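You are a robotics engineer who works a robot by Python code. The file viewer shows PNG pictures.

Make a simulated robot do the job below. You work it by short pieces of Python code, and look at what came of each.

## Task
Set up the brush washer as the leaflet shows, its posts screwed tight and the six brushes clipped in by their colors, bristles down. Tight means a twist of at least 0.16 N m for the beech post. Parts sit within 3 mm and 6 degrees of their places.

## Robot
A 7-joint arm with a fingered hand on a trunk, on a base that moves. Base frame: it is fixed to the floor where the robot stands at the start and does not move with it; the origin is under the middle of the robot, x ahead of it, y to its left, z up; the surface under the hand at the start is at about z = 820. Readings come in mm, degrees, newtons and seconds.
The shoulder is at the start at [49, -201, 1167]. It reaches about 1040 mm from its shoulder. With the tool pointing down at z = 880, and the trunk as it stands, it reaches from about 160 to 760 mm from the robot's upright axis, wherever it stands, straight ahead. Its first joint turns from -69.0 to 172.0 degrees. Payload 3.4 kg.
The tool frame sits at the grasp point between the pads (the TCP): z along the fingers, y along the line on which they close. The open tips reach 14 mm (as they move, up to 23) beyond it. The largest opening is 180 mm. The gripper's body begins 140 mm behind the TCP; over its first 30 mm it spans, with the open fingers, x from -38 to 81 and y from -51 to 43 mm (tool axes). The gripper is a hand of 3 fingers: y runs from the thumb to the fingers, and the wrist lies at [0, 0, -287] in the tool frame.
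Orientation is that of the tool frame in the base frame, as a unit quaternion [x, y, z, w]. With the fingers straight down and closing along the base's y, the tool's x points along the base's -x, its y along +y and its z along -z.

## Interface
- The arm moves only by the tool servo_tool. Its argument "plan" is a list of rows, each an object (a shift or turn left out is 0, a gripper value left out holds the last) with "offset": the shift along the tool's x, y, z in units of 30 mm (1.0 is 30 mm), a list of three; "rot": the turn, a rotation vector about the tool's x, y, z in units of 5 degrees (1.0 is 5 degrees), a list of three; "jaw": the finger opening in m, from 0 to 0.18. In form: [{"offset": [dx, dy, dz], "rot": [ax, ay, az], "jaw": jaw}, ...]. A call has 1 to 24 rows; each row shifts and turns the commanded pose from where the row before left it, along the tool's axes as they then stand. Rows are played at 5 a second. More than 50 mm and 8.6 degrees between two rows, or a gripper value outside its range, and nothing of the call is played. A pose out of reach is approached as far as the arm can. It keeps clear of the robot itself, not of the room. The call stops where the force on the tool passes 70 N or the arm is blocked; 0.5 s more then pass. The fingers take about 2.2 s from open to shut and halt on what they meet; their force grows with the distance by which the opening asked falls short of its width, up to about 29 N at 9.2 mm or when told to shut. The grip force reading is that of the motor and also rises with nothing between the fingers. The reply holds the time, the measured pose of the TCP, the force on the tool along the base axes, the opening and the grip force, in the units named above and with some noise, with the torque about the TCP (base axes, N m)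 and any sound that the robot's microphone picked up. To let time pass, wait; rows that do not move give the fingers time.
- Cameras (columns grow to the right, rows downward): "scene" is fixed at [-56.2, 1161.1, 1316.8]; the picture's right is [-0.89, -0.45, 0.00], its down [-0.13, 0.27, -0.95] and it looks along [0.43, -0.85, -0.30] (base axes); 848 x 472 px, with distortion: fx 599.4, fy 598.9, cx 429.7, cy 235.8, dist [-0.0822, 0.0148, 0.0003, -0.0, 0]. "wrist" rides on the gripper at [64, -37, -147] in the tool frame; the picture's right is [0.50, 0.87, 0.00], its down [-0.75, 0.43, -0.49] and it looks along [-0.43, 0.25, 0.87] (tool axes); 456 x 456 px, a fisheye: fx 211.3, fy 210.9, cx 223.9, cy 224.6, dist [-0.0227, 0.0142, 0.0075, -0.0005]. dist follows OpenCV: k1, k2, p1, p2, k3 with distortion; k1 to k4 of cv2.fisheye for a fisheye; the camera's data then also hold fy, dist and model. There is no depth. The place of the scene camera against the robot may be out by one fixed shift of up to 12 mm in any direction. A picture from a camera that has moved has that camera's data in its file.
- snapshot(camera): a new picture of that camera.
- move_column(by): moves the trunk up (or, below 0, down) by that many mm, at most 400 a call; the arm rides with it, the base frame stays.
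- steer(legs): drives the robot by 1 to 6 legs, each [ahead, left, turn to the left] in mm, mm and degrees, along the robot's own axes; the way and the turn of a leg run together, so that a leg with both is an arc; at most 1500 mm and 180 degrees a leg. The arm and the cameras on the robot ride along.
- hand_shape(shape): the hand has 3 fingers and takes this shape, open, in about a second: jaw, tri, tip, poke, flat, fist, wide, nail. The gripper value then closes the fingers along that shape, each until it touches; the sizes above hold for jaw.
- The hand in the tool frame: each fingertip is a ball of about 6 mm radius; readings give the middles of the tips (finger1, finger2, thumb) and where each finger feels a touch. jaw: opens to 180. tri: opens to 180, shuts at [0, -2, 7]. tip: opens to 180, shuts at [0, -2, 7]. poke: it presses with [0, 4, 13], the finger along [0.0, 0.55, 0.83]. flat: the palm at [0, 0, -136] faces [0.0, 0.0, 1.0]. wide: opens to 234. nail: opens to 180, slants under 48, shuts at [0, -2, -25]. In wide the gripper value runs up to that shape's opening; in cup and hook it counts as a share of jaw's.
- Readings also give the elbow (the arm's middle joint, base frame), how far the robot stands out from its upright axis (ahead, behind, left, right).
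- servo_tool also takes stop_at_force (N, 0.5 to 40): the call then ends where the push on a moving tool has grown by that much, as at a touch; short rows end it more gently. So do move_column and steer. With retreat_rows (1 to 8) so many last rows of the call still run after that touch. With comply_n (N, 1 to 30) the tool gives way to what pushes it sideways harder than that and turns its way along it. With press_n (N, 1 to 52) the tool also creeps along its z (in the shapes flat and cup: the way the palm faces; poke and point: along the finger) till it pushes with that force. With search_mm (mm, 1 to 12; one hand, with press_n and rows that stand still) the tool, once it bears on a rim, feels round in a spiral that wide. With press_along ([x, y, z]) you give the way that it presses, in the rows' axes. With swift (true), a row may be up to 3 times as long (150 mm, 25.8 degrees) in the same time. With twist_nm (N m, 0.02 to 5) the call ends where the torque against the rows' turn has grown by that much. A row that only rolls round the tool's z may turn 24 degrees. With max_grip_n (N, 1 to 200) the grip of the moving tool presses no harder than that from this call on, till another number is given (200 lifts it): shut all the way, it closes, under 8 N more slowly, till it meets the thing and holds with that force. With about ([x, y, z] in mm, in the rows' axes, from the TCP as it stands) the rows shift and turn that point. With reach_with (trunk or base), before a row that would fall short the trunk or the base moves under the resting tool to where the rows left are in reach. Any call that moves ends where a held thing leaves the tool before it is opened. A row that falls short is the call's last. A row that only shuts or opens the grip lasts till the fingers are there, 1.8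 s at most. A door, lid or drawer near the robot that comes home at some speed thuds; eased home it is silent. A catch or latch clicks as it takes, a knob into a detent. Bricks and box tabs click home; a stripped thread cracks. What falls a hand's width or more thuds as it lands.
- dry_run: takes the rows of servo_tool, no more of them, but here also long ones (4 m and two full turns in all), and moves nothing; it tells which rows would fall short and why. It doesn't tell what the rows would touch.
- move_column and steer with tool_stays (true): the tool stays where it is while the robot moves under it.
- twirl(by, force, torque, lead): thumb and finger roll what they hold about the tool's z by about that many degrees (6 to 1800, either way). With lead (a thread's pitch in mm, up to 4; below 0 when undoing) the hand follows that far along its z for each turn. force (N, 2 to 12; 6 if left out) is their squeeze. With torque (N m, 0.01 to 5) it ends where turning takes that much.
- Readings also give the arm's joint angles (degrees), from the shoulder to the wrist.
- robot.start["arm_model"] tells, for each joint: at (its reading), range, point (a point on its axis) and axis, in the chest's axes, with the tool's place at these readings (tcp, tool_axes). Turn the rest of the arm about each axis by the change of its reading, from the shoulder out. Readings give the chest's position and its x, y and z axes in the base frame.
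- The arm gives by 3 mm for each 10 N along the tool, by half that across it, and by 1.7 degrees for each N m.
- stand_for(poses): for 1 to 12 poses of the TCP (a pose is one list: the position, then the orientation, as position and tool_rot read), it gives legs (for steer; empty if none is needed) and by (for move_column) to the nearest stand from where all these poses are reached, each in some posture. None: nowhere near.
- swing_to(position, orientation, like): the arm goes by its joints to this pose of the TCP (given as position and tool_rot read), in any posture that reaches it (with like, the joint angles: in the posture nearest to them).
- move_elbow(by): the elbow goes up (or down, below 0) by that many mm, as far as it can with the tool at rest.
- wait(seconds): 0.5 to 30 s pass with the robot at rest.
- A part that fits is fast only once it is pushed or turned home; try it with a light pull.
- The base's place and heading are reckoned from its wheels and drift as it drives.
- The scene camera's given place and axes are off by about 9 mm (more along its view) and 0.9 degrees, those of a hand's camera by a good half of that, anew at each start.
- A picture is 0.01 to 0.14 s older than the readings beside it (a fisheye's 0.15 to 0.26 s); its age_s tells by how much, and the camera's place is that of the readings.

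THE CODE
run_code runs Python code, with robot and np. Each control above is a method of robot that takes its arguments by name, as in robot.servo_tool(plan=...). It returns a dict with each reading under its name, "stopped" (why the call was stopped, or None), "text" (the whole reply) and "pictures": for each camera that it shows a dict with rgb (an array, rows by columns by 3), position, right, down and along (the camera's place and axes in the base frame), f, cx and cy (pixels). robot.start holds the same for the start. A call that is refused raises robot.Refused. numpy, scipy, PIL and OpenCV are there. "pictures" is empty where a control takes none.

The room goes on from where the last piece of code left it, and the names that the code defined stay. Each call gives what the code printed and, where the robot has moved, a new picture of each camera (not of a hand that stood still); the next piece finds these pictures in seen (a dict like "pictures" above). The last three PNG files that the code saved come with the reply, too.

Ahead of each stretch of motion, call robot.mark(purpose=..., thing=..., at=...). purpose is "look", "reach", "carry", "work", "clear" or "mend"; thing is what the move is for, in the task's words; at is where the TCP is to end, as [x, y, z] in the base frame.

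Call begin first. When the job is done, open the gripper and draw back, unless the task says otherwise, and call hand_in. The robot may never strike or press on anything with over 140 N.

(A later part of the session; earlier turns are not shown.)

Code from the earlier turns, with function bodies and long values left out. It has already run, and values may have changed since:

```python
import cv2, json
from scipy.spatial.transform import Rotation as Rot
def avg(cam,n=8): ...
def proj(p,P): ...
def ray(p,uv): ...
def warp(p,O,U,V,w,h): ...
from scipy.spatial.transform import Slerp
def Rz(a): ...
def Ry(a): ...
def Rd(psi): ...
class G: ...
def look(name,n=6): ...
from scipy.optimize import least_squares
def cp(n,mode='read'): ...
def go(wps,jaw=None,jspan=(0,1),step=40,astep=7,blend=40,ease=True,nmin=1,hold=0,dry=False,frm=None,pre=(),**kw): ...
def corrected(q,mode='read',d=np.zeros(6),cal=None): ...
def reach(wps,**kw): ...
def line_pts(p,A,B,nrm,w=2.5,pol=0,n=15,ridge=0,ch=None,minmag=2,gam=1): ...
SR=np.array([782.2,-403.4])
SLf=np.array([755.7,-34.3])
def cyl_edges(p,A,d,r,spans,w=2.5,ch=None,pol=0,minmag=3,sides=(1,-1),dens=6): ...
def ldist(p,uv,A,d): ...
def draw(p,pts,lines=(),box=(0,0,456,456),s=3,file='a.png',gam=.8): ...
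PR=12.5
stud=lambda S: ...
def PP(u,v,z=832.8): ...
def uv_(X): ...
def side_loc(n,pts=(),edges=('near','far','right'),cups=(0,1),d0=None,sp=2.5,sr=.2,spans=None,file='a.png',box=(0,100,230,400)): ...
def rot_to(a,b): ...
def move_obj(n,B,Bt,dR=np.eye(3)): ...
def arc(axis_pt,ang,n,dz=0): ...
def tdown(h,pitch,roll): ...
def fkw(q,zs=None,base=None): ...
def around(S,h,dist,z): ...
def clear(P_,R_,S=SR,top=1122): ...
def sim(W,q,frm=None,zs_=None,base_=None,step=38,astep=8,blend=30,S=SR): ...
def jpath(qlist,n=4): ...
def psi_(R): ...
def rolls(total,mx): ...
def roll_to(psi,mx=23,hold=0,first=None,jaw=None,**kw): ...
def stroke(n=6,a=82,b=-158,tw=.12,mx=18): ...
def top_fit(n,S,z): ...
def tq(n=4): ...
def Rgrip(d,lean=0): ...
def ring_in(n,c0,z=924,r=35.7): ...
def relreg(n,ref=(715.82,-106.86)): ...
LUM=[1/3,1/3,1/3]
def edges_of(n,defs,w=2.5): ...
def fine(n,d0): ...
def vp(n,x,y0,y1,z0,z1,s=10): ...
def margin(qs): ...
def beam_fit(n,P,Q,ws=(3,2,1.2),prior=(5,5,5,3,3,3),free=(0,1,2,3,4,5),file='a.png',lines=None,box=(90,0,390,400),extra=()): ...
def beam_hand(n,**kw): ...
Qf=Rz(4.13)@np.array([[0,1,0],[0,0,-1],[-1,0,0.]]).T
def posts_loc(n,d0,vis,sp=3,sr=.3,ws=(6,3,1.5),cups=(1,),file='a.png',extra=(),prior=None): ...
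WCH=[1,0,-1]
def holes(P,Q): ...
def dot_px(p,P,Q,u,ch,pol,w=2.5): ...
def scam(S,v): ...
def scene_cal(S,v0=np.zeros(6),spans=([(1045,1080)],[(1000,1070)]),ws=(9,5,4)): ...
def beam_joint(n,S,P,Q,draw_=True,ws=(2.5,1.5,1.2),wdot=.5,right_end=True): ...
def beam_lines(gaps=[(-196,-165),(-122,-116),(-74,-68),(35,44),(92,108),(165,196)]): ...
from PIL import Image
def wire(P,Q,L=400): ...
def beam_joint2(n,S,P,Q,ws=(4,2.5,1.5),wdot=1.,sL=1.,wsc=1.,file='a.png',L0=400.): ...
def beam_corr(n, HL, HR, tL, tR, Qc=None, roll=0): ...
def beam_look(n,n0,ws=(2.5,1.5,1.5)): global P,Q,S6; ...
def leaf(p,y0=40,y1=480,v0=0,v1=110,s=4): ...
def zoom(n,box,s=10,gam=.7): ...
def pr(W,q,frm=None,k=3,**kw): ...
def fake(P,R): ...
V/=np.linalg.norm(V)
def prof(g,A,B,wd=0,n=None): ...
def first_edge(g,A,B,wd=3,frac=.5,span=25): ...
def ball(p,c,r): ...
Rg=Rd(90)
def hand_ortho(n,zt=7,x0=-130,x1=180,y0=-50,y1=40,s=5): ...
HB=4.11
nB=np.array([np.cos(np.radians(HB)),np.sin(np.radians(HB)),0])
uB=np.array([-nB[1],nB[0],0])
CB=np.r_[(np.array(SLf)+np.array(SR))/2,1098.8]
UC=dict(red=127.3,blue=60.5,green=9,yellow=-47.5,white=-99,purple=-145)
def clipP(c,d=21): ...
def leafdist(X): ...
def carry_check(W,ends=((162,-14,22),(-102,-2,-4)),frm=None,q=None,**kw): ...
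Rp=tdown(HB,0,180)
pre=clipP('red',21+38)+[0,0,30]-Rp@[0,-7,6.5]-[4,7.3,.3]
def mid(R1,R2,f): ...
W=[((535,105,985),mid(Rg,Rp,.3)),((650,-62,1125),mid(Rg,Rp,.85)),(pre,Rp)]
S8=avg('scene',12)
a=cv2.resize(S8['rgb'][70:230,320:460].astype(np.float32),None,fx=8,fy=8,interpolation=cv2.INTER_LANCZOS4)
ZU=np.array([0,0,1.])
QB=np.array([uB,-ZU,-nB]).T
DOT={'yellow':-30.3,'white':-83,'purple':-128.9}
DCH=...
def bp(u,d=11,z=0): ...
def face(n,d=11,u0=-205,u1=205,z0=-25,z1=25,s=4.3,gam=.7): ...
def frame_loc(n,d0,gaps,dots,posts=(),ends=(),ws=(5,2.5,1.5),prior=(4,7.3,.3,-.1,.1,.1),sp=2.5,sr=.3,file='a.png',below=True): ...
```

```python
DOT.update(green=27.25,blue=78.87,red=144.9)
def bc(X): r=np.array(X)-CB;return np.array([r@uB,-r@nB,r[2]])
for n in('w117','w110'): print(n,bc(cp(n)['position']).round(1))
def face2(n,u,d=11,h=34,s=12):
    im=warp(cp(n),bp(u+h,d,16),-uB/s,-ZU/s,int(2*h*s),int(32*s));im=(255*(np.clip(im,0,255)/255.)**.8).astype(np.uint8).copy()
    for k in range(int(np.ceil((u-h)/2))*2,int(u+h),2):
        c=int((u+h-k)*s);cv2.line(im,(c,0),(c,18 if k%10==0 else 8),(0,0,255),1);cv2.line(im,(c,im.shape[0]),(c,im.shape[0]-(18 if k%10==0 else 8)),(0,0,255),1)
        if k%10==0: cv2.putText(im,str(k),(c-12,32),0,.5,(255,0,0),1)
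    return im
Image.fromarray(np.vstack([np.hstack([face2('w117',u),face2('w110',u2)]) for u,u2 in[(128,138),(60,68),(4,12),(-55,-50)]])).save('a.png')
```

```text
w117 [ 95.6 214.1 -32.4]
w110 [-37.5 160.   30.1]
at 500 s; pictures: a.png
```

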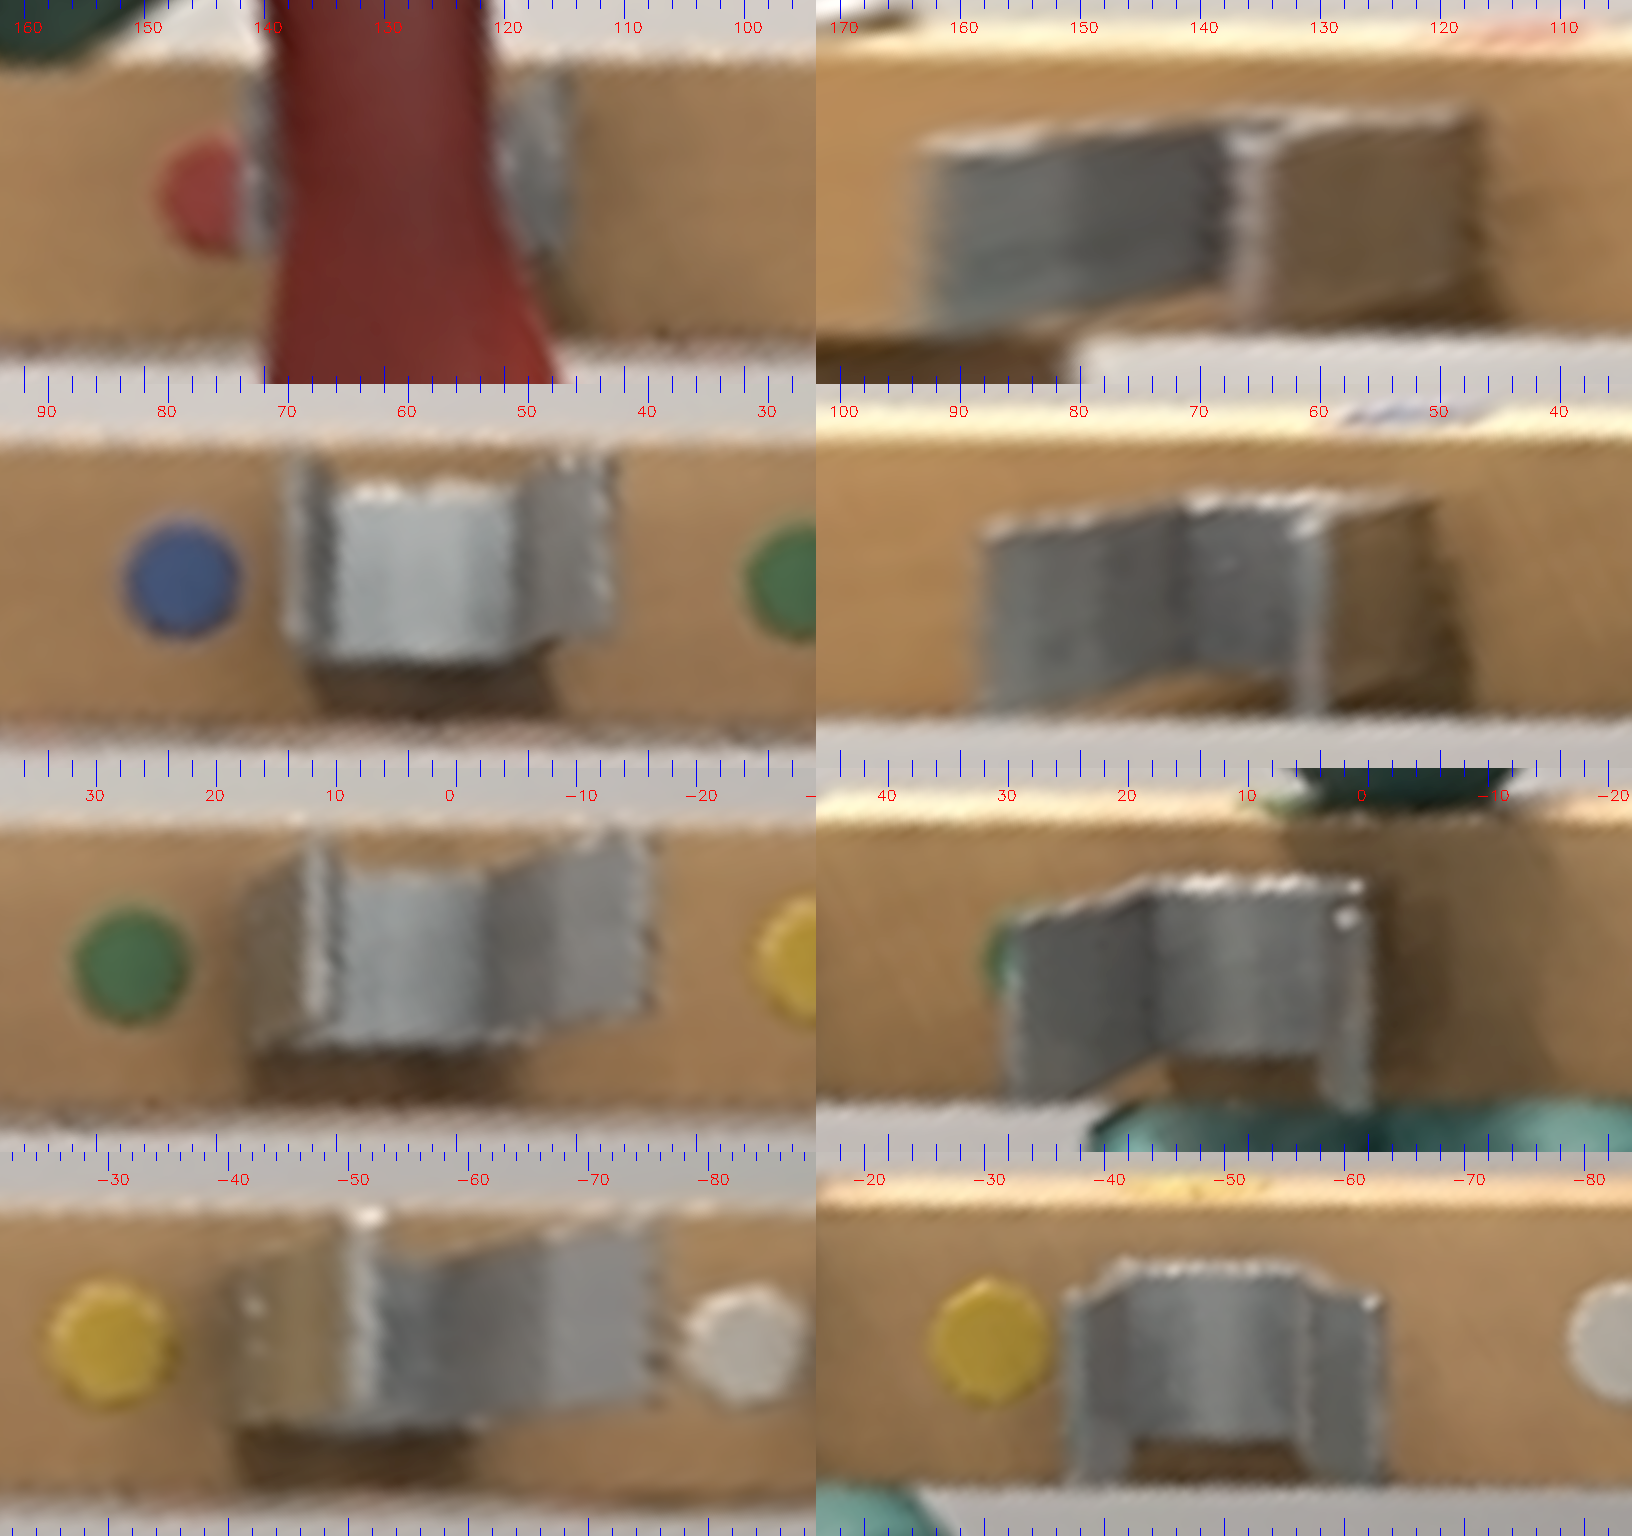

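```python
UC.update(red=125.2,blue=60.0,green=7.5,yellow=-48.5,white=-100.4,purple=-145.5)
# brush frame: x toward the bristles, origin at mid-length; y across the flat side; z away from the hand
def sil(c,P,Q,s,a,b,sg):
    C=Q.T@(c['position']-P);cy,cz=C[1]/a,C[2]/b;L=np.hypot(cy,cz);ph=np.arctan2(cz,cy)+sg*np.arccos(1/L)
    X=np.array([s,a*np.cos(ph),b*np.sin(ph)]);nr=np.array([0,np.cos(ph)/a,np.sin(ph)/b]);return P+Q@X,Q@nr/np.linalg.norm(nr)
def edge1(c,X,nr,t,w,ch,pol,minmag=1.5):
    e=line_pts(c,X-.01*t,X+.01*t,nr,w=w,pol=pol,n=1,ch=ch,minmag=minmag);return e[0] if e else None
def off(c,x,X,nr,t):
    # distance along nr from X to the plane through the camera, the pixel ray and direction t
    r=ray(c,x);m=np.cross(r,t);return ((c['position']-X)@m)/(nr@m)
p=cp('w113');P0=np.array([486.6,130.,832.8]);Q0=Rz(.25)@Rd(90)
BR={}
rows=[]
for s in list(range(-120,21,10))+[42,46,55,60,66,72,77]:
    a0=np.interp(s,[-130,-120,-100,-60,0,10,20,40,80],[4,7.5,10,9.2,6.5,6.5,8,25,25]);b0=6 if s<25 else 7;o=[]
    for sg in(1,-1):
        X,nr=sil(p,P0,Q0,s,a0,b0,sg);x=edge1(p,X,nr,Q0[:,0],3,[1,-1,0] if s<48 else [1,0,-1],-1 if s<48 else 1)
        o.append(np.nan if x is None else a0+off(p,x,X,nr,Q0[:,0]))
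    rows.append((s,*o))
print(np.array(rows).round(2).T, sil(p,P0,Q0,0,6,6,1))
for s0,zz,ch,pol in[(49.5,-6.5,[1,-1,0],-1),(80.5,-6.5,[1,0,-1],1),(-130,0,[1,-1,0],1)]:
    o=[]
    for y in((-15,-8,0,8,15) if s0>0 else (0,)):
        X=P0+Q0@[s0,y,zz];x=edge1(p,X,Q0[:,0],Q0[:,1],4,ch,pol);o.append(np.nan if x is None else s0+off(p,x,X,Q0[:,0],Q0[:,1]))
    print(s0,np.round(o,2))
```

```text
[[-120.   -110.   -100.    -90.    -80.    -70.    -60.    -50.    -40.
   -30.    -20.    -10.      0.     10.     20.     42.     46.     55.
    60.     66.     72.     77.  ]
 [   6.      7.35    8.7     8.6     8.6     8.6     8.8     8.45    8.3
     8.05    7.8     7.25    7.5     7.3     9.8    25.7    25.8    24.2
    25.4    25.4    24.9    25.5 ]
 [   8.7     9.85   11.2    11.1    10.6    10.4    10.2     9.85    9.1
     8.75    7.7     7.15    6.9     6.8     8.8    24.1    24.2    23.9
    23.     23.5    22.9    22.5 ]] (array([480.79147101, 129.97465535, 834.30344559]), array([-0.96808816, -0.00422411,  0.25057427]))
49.5 [49.2 49.4 48.8 48.5 48.5]
80.5 [79.1 79.  79.4 79.2 78.8]
-130 [-130.3]
at 500 s; pictures: none, as the robot has not moved
```

```python
BR['red']=dict(L=260,s=[-130,-120,-110,-100,-90,-80,-70,-60,-50,-40,-30,-20,-10,0,10,20,42,46,50,80],a=[3,7.35,8.6,9.95,9.85,9.6,9.5,9.4,9.1,8.7,8.3,7.8,7.3,7.,7.,9.3,24.8,24.8,24.5,24.5],b=[3,5,5.5,6,6,6,6,6,6,6,6,6,6,6,6,6,7,7,7,7],
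   fer=(49.3,79.5),ch=[1,-1,0],use=[-112,-104,-96,-88,-80,-72,-64,-56,-48,-18,-12,-6,0,6,42,46],usef=[54,58,62,66,70,74,78])
def ab(B,s): return np.interp(s,B['s'],B['a']),np.interp(s,B['s'],B['b'])
def outline(c,B,P,Q):
    ss=np.linspace(B['s'][0],B['s'][-1],60);L=[[sil(c,P,Q,s,*ab(B,s),sg)[0] for s in ss] for sg in(1,-1)]
    for s in B['fer']:
        a,b=ab(B,s+.5);L.append([P+Q@[s,a*np.cos(t),b*np.sin(t)] for t in np.linspace(np.pi,2*np.pi,20)])
    L.append([P+Q@[B['L']/2,y,0] for y in(-5,0,5)]);L.append([P+Q@[0,y,0] for y in(-14,0,14)]);return L
def brush_fit(n,name,P,Q,S=None,ws=(5,3,1.5),skip=(),prior=(4,4,2,6,6,6),file='a.png',fpol=1,hch=None,hpol=-1,sskip=((-60,15),),box=(120,0,380,320),quiet=False,tip=True):
    B=BR[name];p=cp(n);sc=None if S is None else scam(S,G.sv);P=np.array(P,float);P0,Q0=P.copy(),Q.copy();x=np.zeros(10)
    hch=B['ch'] if hch is None else hch
    for it,w in enumerate(ws):
        O=[]
        for s in B['use']+B['usef']:
            for sg in(1,-1):
                if any(k[0]<=s<=k[1] and (len(k)<3 or k[2]==sg) for k in skip): continue
                X,nr=sil(p,P,Q,s,*ab(B,s),sg);f=s>B['fer'][0]
                u=edge1(p,X,nr,Q[:,0],w,LUM if f else hch,fpol if f else hpol)
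                if u is not None: O.append((p,u,'f' if f else 'h',s,sg))
        a,b=ab(B,B['fer'][0]+2)
        for y in np.linspace(-.75,.75,7 if a>12 else 3):
            Xl=np.array([B['fer'][0],y*a,-b*(np.sqrt(1-y*y) if a<12 else 1)]);u=edge1(p,P+Q@Xl,Q[:,0],Q[:,1],w+1,B['ch'],B.get('fpol',-1))
            if u is not None: O.append((p,u,'e',Xl,0))
        if tip:
            Xl=np.array([B['s'][0],0,0]);u=edge1(p,P+Q@Xl,-Q[:,0],Q[:,1],2*w+1,hch,hpol,minmag=1)
            if u is not None: O.append((p,u,'t',Xl,0))
        if sc is not None:
            for s in B['use']+B['usef']:
                if any(k[0]<=s<=k[1] for k in sskip): continue
                for sg in(1,-1):
                    X,nr=sil(sc,P,Q,s,*ab(B,s),sg);f=s>B['fer'][0]
                    if f: continue
                    u=edge1(sc,X,nr,Q[:,0],w+3,B['ch'],-1,minmag=1)
                    if u is not None: O.append((sc,u,'s',s,sg))
        def get(x): return P0+Q0@x[:3],Q0@Rot.from_rotvec(np.radians(x[3:6])).as_matrix()
        def res(x,raw=False):
            P1,Q1=get(x);r=[]
            for c,u,k,s,sg in O:
                if k in'hfs':
                    X,nr=sil(c,P1,Q1,s,*ab(B,s),sg);v=off(c,u,X,nr,Q1[:,0])
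                    r.append((v-x[6]) if k=='h' else (v-x[7])*.7 if k=='f' else (v-x[8]-sg*x[9])*.4)
                elif k=='e': r.append(off(c,u,P1+Q1@s,Q1[:,0],Q1[:,1])*.8)
                else: r.append(off(c,u,P1+Q1@s,Q1[:,0],Q1[:,1])*.6)
            r=np.array(r)
            if raw: return r
            r=r/.25;return np.r_[np.sign(r)*np.sqrt(np.log1p(r*r)),x[:6]/np.array(prior),x[6:]/[.25,.25,1,1.5]]
        sol=least_squares(res,x);x=sol.x;P,Q=get(x)
    G.oP=p['R'].T@(P-p['P']);G.oQ=p['R'].T@Q;rr=res(x,True)
    Qt=np.array([-ZU,uB,nB]).T;e=np.degrees(Rot.from_matrix(Qt.T@Q).as_rotvec())
    if not quiet: print(n,name,'in hand',G.oP.round(1),np.degrees(Rot.from_matrix(G.oQ).as_rotvec()).round(1),'| du,d,dz',(bc(P)-[UC[name],0,0]).round(1),'roll,pitch,tilt',e.round(1),'bias',x[6:].round(2),'n',len(O),'med',np.median(abs(rr)).round(2))
    if file:
        a=draw(p,[o[1] for o in O if o[0] is p],outline(p,B,P,Q),box=box,s=4,file=None)
        if sc is not None:
            m=proj(sc,P).round().astype(int);b=draw(sc,[o[1] for o in O if o[0] is sc],outline(sc,B,P,Q),box=(m[0]-30,m[1]-64,m[0]+30,m[1]+64),s=10,file=None);a=np.hstack([a,b[:a.shape[0]]]) if b.shape[0]>=a.shape[0] else a
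        Image.fromarray(a).save(file)
    return P,Q
p=cp('w117');Pb=p['P']+p['R']@[29.5,-10,8];Qb=p['R']@Rz(-5)@Ry(-3)
Pb,Qb=brush_fit('w117','red',Pb,Qb,S8,skip=[(-50,-5,-1),(-45,-18,1)],sskip=((-55,15),))
_=brush_fit('w117','red',Pb,Qb,None,skip=[(-50,-5,-1),(-45,-18,1)],file=None)
```

```text
w117 red in hand [ 29.  -10.1   7.3] [-3.4 -2.6 -4.6] | du,d,dz [-3.  60.3  2.3] roll,pitch,tilt [-3.2 -2.9 -4.7] bias [-0.09  0.33  0.47  0.06] n 67 med 0.09
w117 red in hand [ 28.8 -10.4   5.8] [-5.4 -4.3 -4.4] | du,d,dz [-3.3 61.8  2.4] roll,pitch,tilt [-5.3 -4.6 -4.6] bias [-0.27  0.38  0.    0.  ] n 47 med 0.1
at 500 s; pictures: a.png
```

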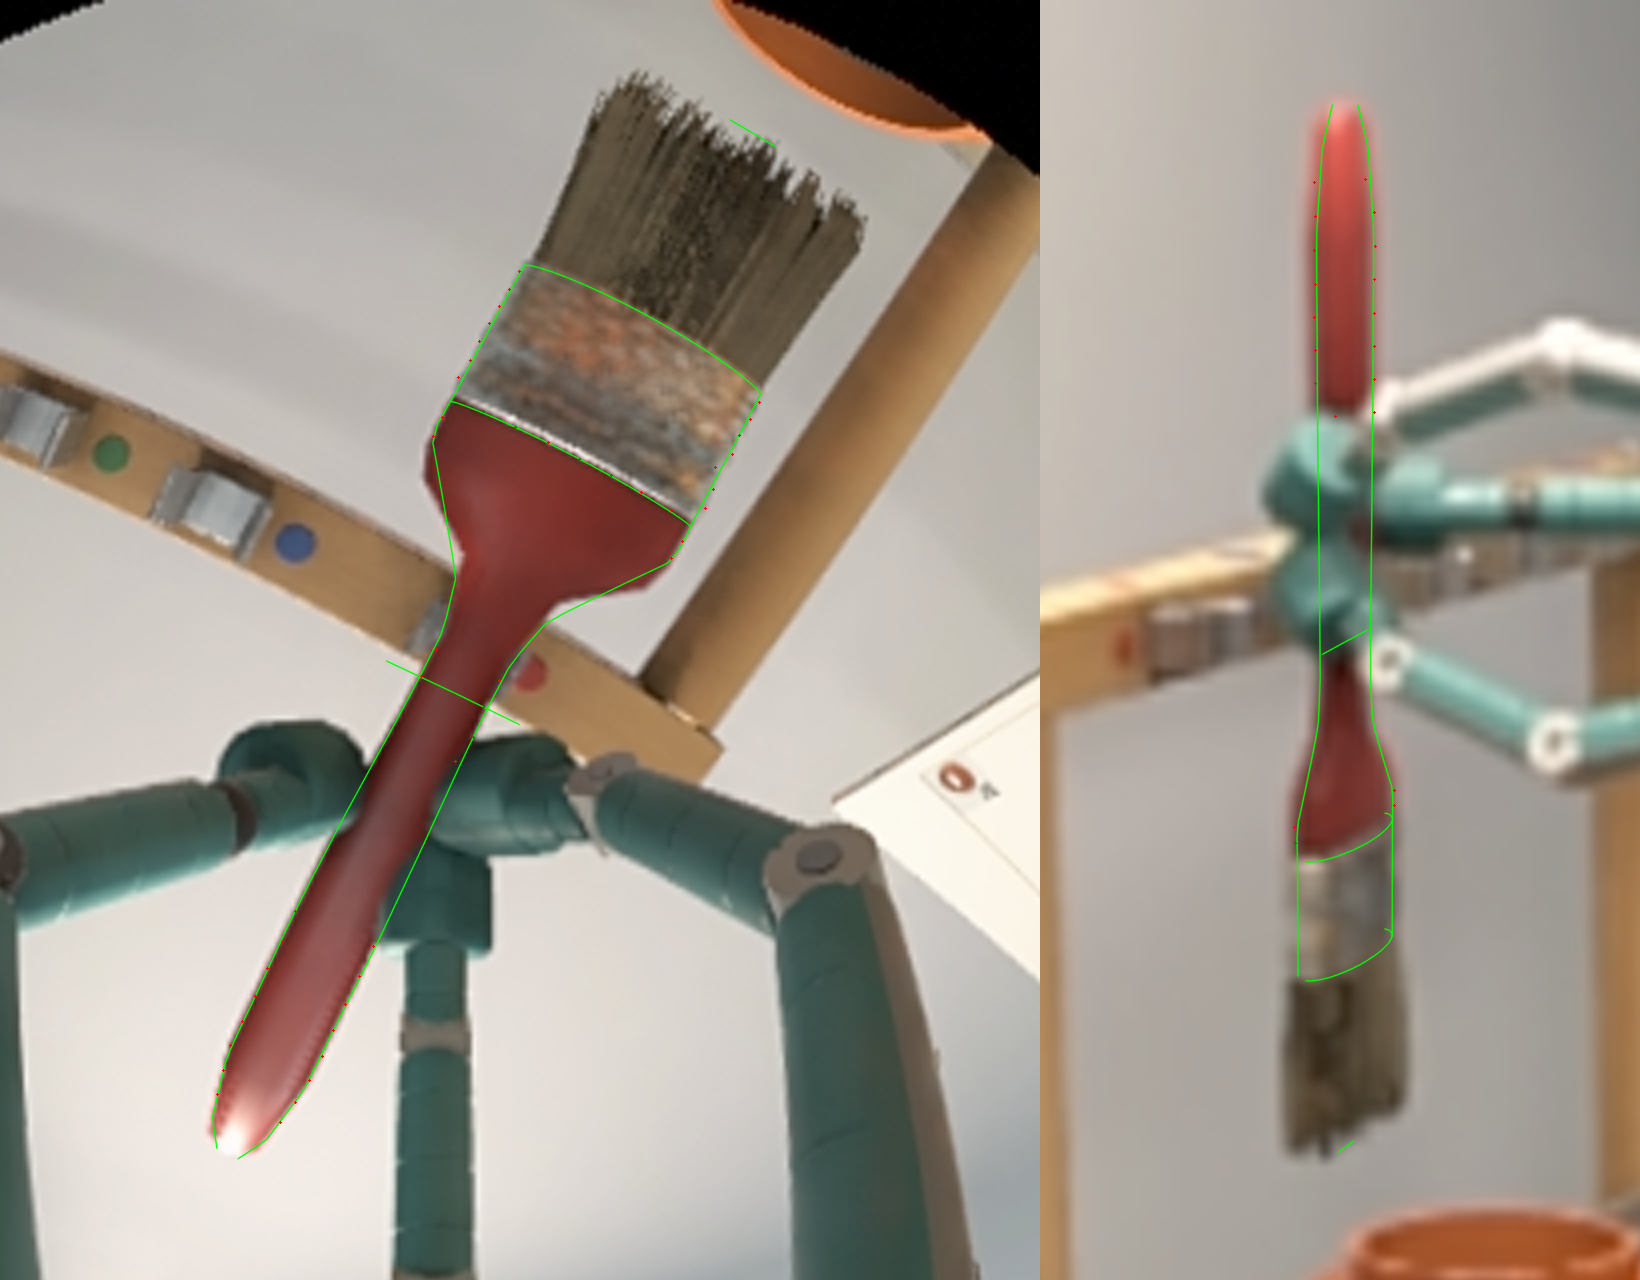

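```python
QT=np.array([-ZU,uB,nB]).T
def brush_to(n,name,P,Q,d,du=0,dz=0,Qt=None):
    return move_obj(n,P,bp(UC[name]+du,d,dz),(QT if Qt is None else Qt)@Q.T)
t,R=brush_to('w117','red',Pb,Qb,38.5);print(t-G.cmd[0])
assert reach([(t,R)])
r=go([(t,R)],step=8,astep=2.5,hold=4,stop_at_force=4)
GAPS=[(-120,-114),(-74,-66),(-22,-10),(34,46),(88,104),(155,170)]
def brush_look(n,n0,name,gaps,dots,posts=(),ends=(),skip=[(-50,-5,-1),(-45,-18,1)],sskip=((-55,15),),**kw):
    global Pb,Qb,S8
    look(n,10);S8=avg('scene',12)
    frame_loc(n,G.D[n0],gaps,dots,posts=posts,ends=ends,file='b.png');p=cp(n)
    Pb,Qb=brush_fit(n,name,p['P']+p['R']@G.oP,p['R']@G.oQ,S8,skip=skip,sskip=sskip,**kw)
G.oP=cp('w117')['R'].T@(Pb-cp('w117')['P']);G.oQ=cp('w117')['R'].T@Qb
brush_look('w118','w117','red',GAPS[1:5],['yellow','white','green','blue'],posts=[(SLf,[(960,1075)])],ends=(1,))
```

```text
[23.65981279  2.64369452 -1.20323767]
t 502.2 p [ 713.2  -95.7 1129.7] z [ 0.999  0.008 -0.046] y [-0.004  0.997  0.082] F [-1.0, -0.7, -1.4] T [-0.02, 0.01, -0.02] open 16.5 gf 15.1 stop None
   q [16.5, 51.8, -37.6, 113.6, -34.7, -40.8, 0.0] tips [[8.1, 2.1, 5.2], [-0.6, 3.6, 6.5], [0.1, -18.8, 7.0]] {'mean force': [0.11, -0.01, -0.72], 'touch': [[6.2, 0.4, 6.3], [-1.1, -0.1, 5.7], [0.0, -16.1, 6.9]]}
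   err [-0.5 -1.5  2.4] [ 0.05 -0.33 -0.55]
w118 [ 712.6  -94.8 1129.5]
w118 D [ 3.76  6.71 -0.74  0.22 -0.05  0.13  0.02  0.06] 21 22 4 med 0.14 dots [-0.03 -0.12  0.33 -0.13 -0.03  0.02  0.04  0.05]
w118 red in hand [ 29.  -10.5   6.9] [-3.  -2.8 -5.4] | du,d,dz [-0.2 37.7  0. ] roll,pitch,tilt [ 0.6 -0.3 -0.4] bias [-0.16  0.31  0.36 -0.03] n 67 med 0.12
at 502 s; pictures: scene, wrist, b.png, a.png
```

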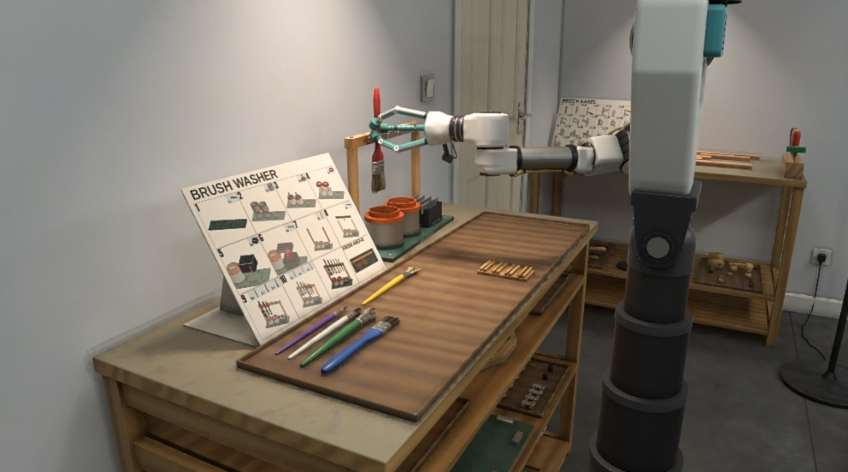

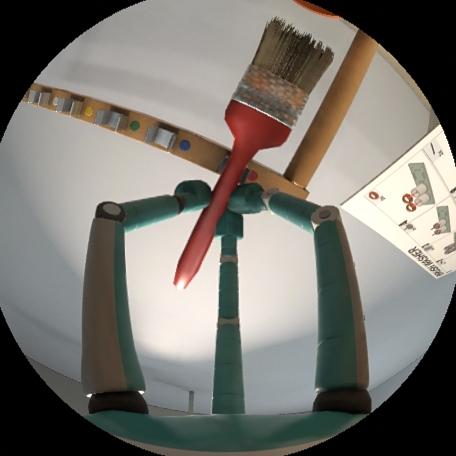

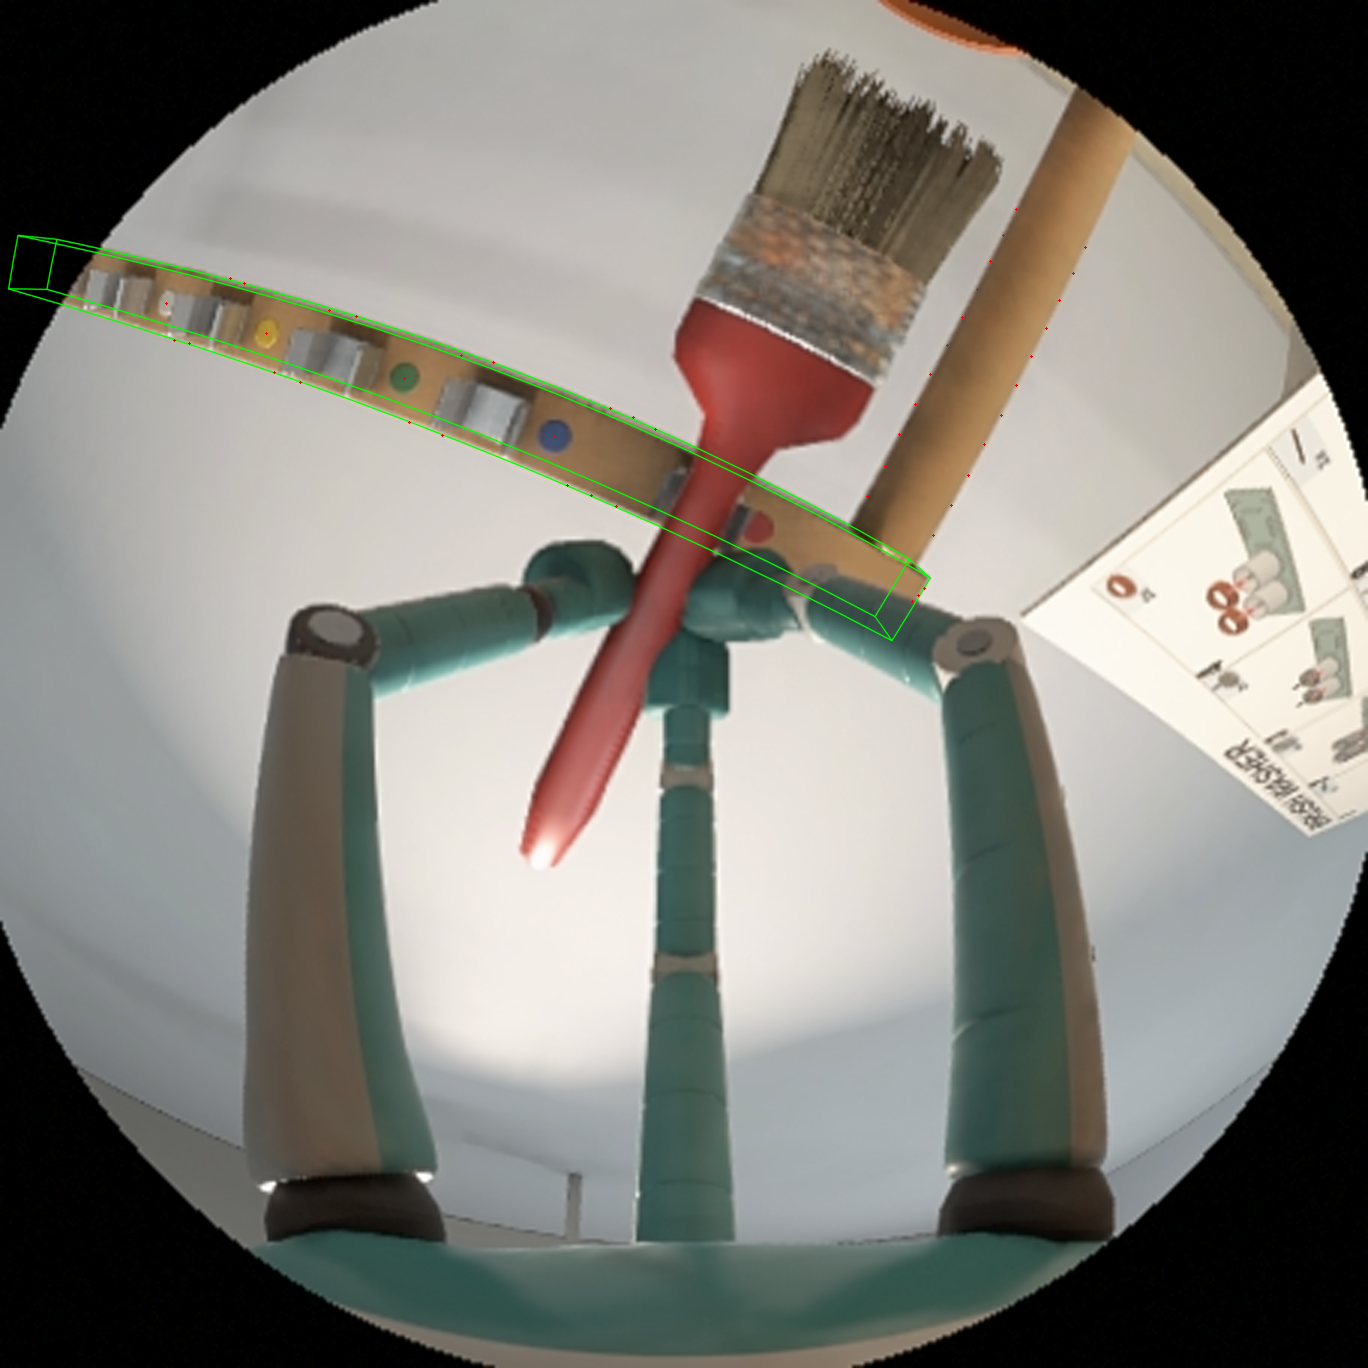

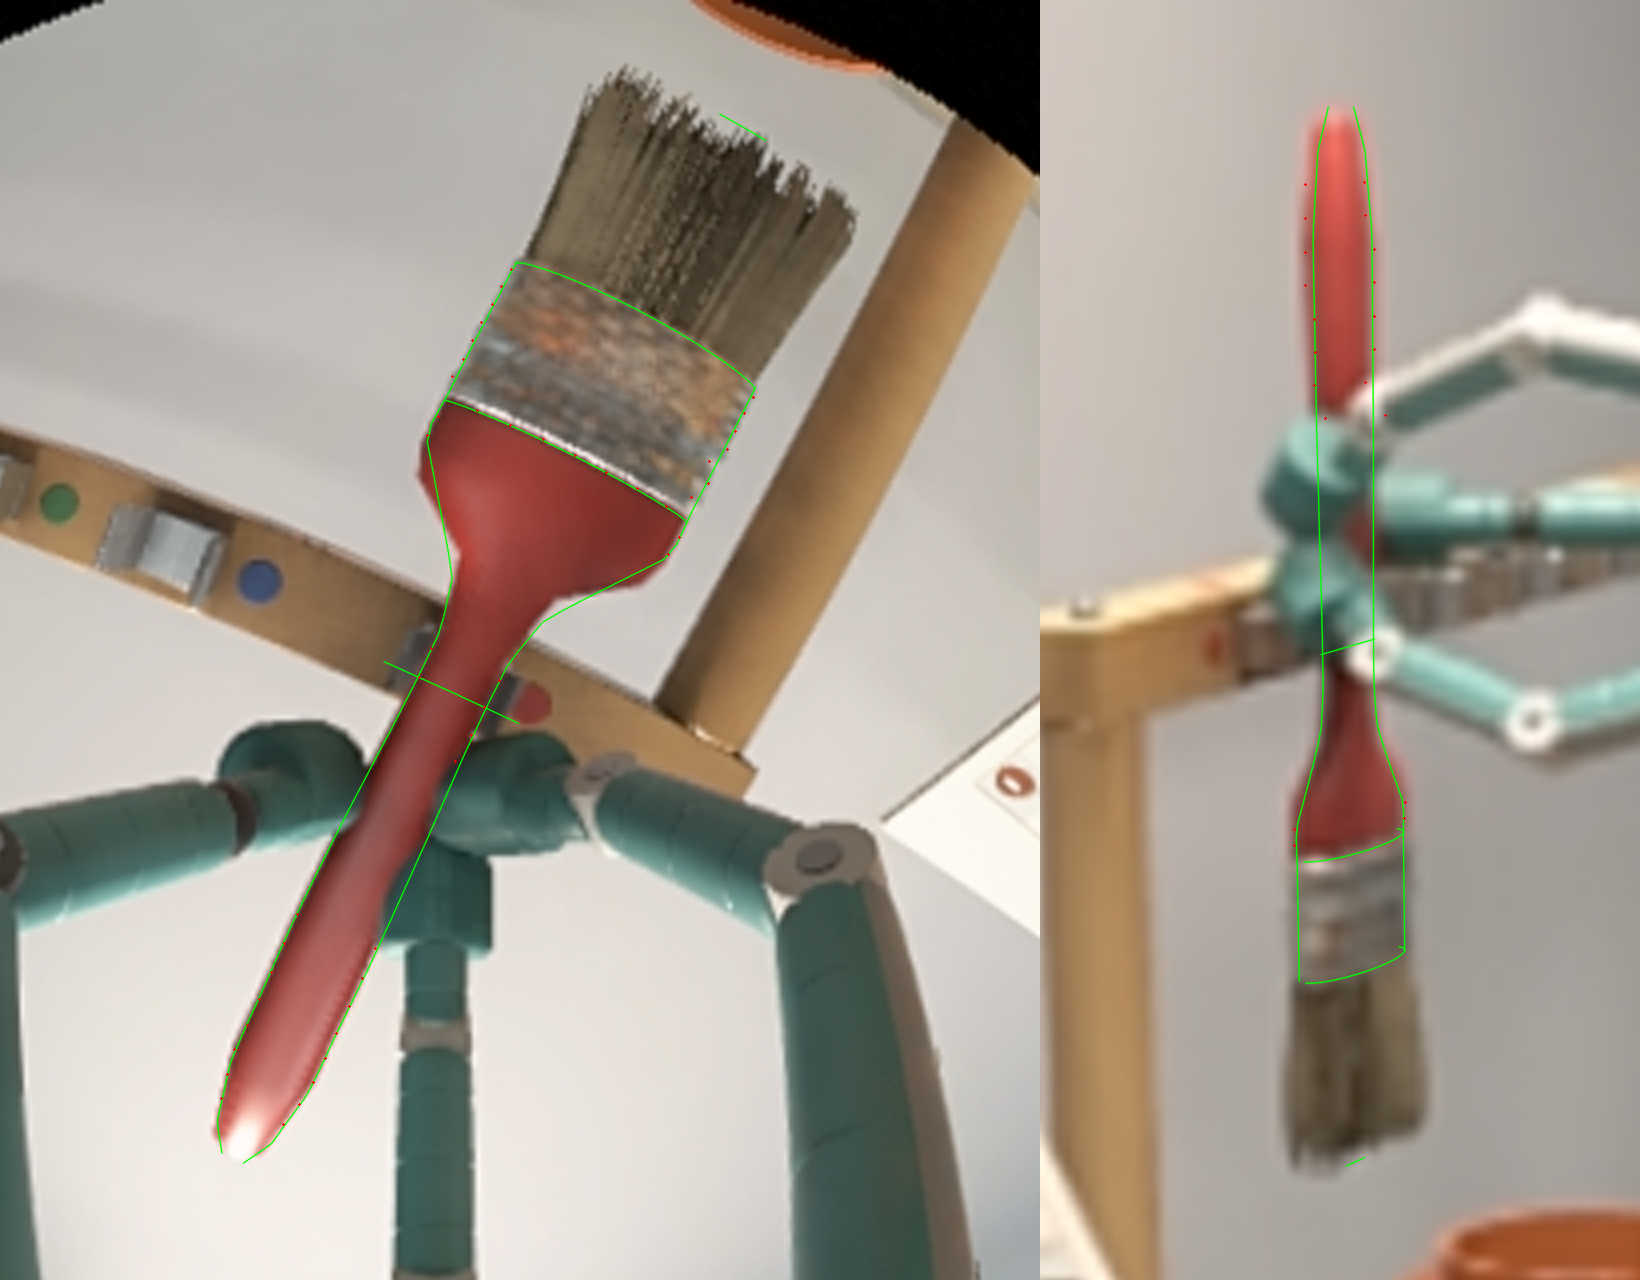

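```python
robot.mark(purpose='work',thing='red brush',at=[float(x) for x in G.cmd[0]+nB*17])
r=go([(G.cmd[0]+nB*16+uB*.2,G.cmd[1])],step=2,ease=False,hold=3,stop_at_force=5)
print(r['text'][-300:] if 'sound' in r['text'] else '')
brush_look('w119','w118','red',GAPS[2:5],['yellow','green','blue'],posts=[(SLf,[(975,1075)])],ends=(1,),skip=[(-50,-5,-1),(-45,-18,1),(-12,12)])
```

```text
t 504.8 p [ 729.2  -93.4 1128.4] z [ 0.999  0.008 -0.048] y [-0.004  0.996  0.085] F [-0.6, 1.0, -0.9] T [0.02, -0.03, 0.02] open 16.3 gf 14.7 stop None
   q [19.0, 50.1, -38.5, 110.9, -33.8, -39.8, -1.0] tips [[8.1, 2.1, 5.2], [-0.6, 3.6, 6.5], [0.1, -18.8, 7.0]] {'mean force': [-0.75, 0.38, -0.54], 'touch': [[5.5, 0.1, 5.8], [-1.0, 0.9, 6.1], [0.1, -15.9, 6.6]]}
   err [-0.4 -0.5  1.1] [ 0.21 -0.25 -0.55]

w119 [ 727.8  -93.6 1127.7]
w119 D [ 4.36  6.2   0.02  0.05 -0.06  0.08  0.06  0.09] 15 20 3 med 0.2 dots [-0.02 -0.38  0.05 -0.07  0.    0.  ]
w119 red in hand [ 29.1 -10.4   6.9] [-6.3 -1.3 -5.4] | du,d,dz [-0.1 21.5 -1. ] roll,pitch,tilt [-2.7  1.2 -0.3] bias [-0.07  0.26  0.17  0.13] n 61 med 0.09
at 505 s; pictures: scene, wrist, b.png, a.png
```

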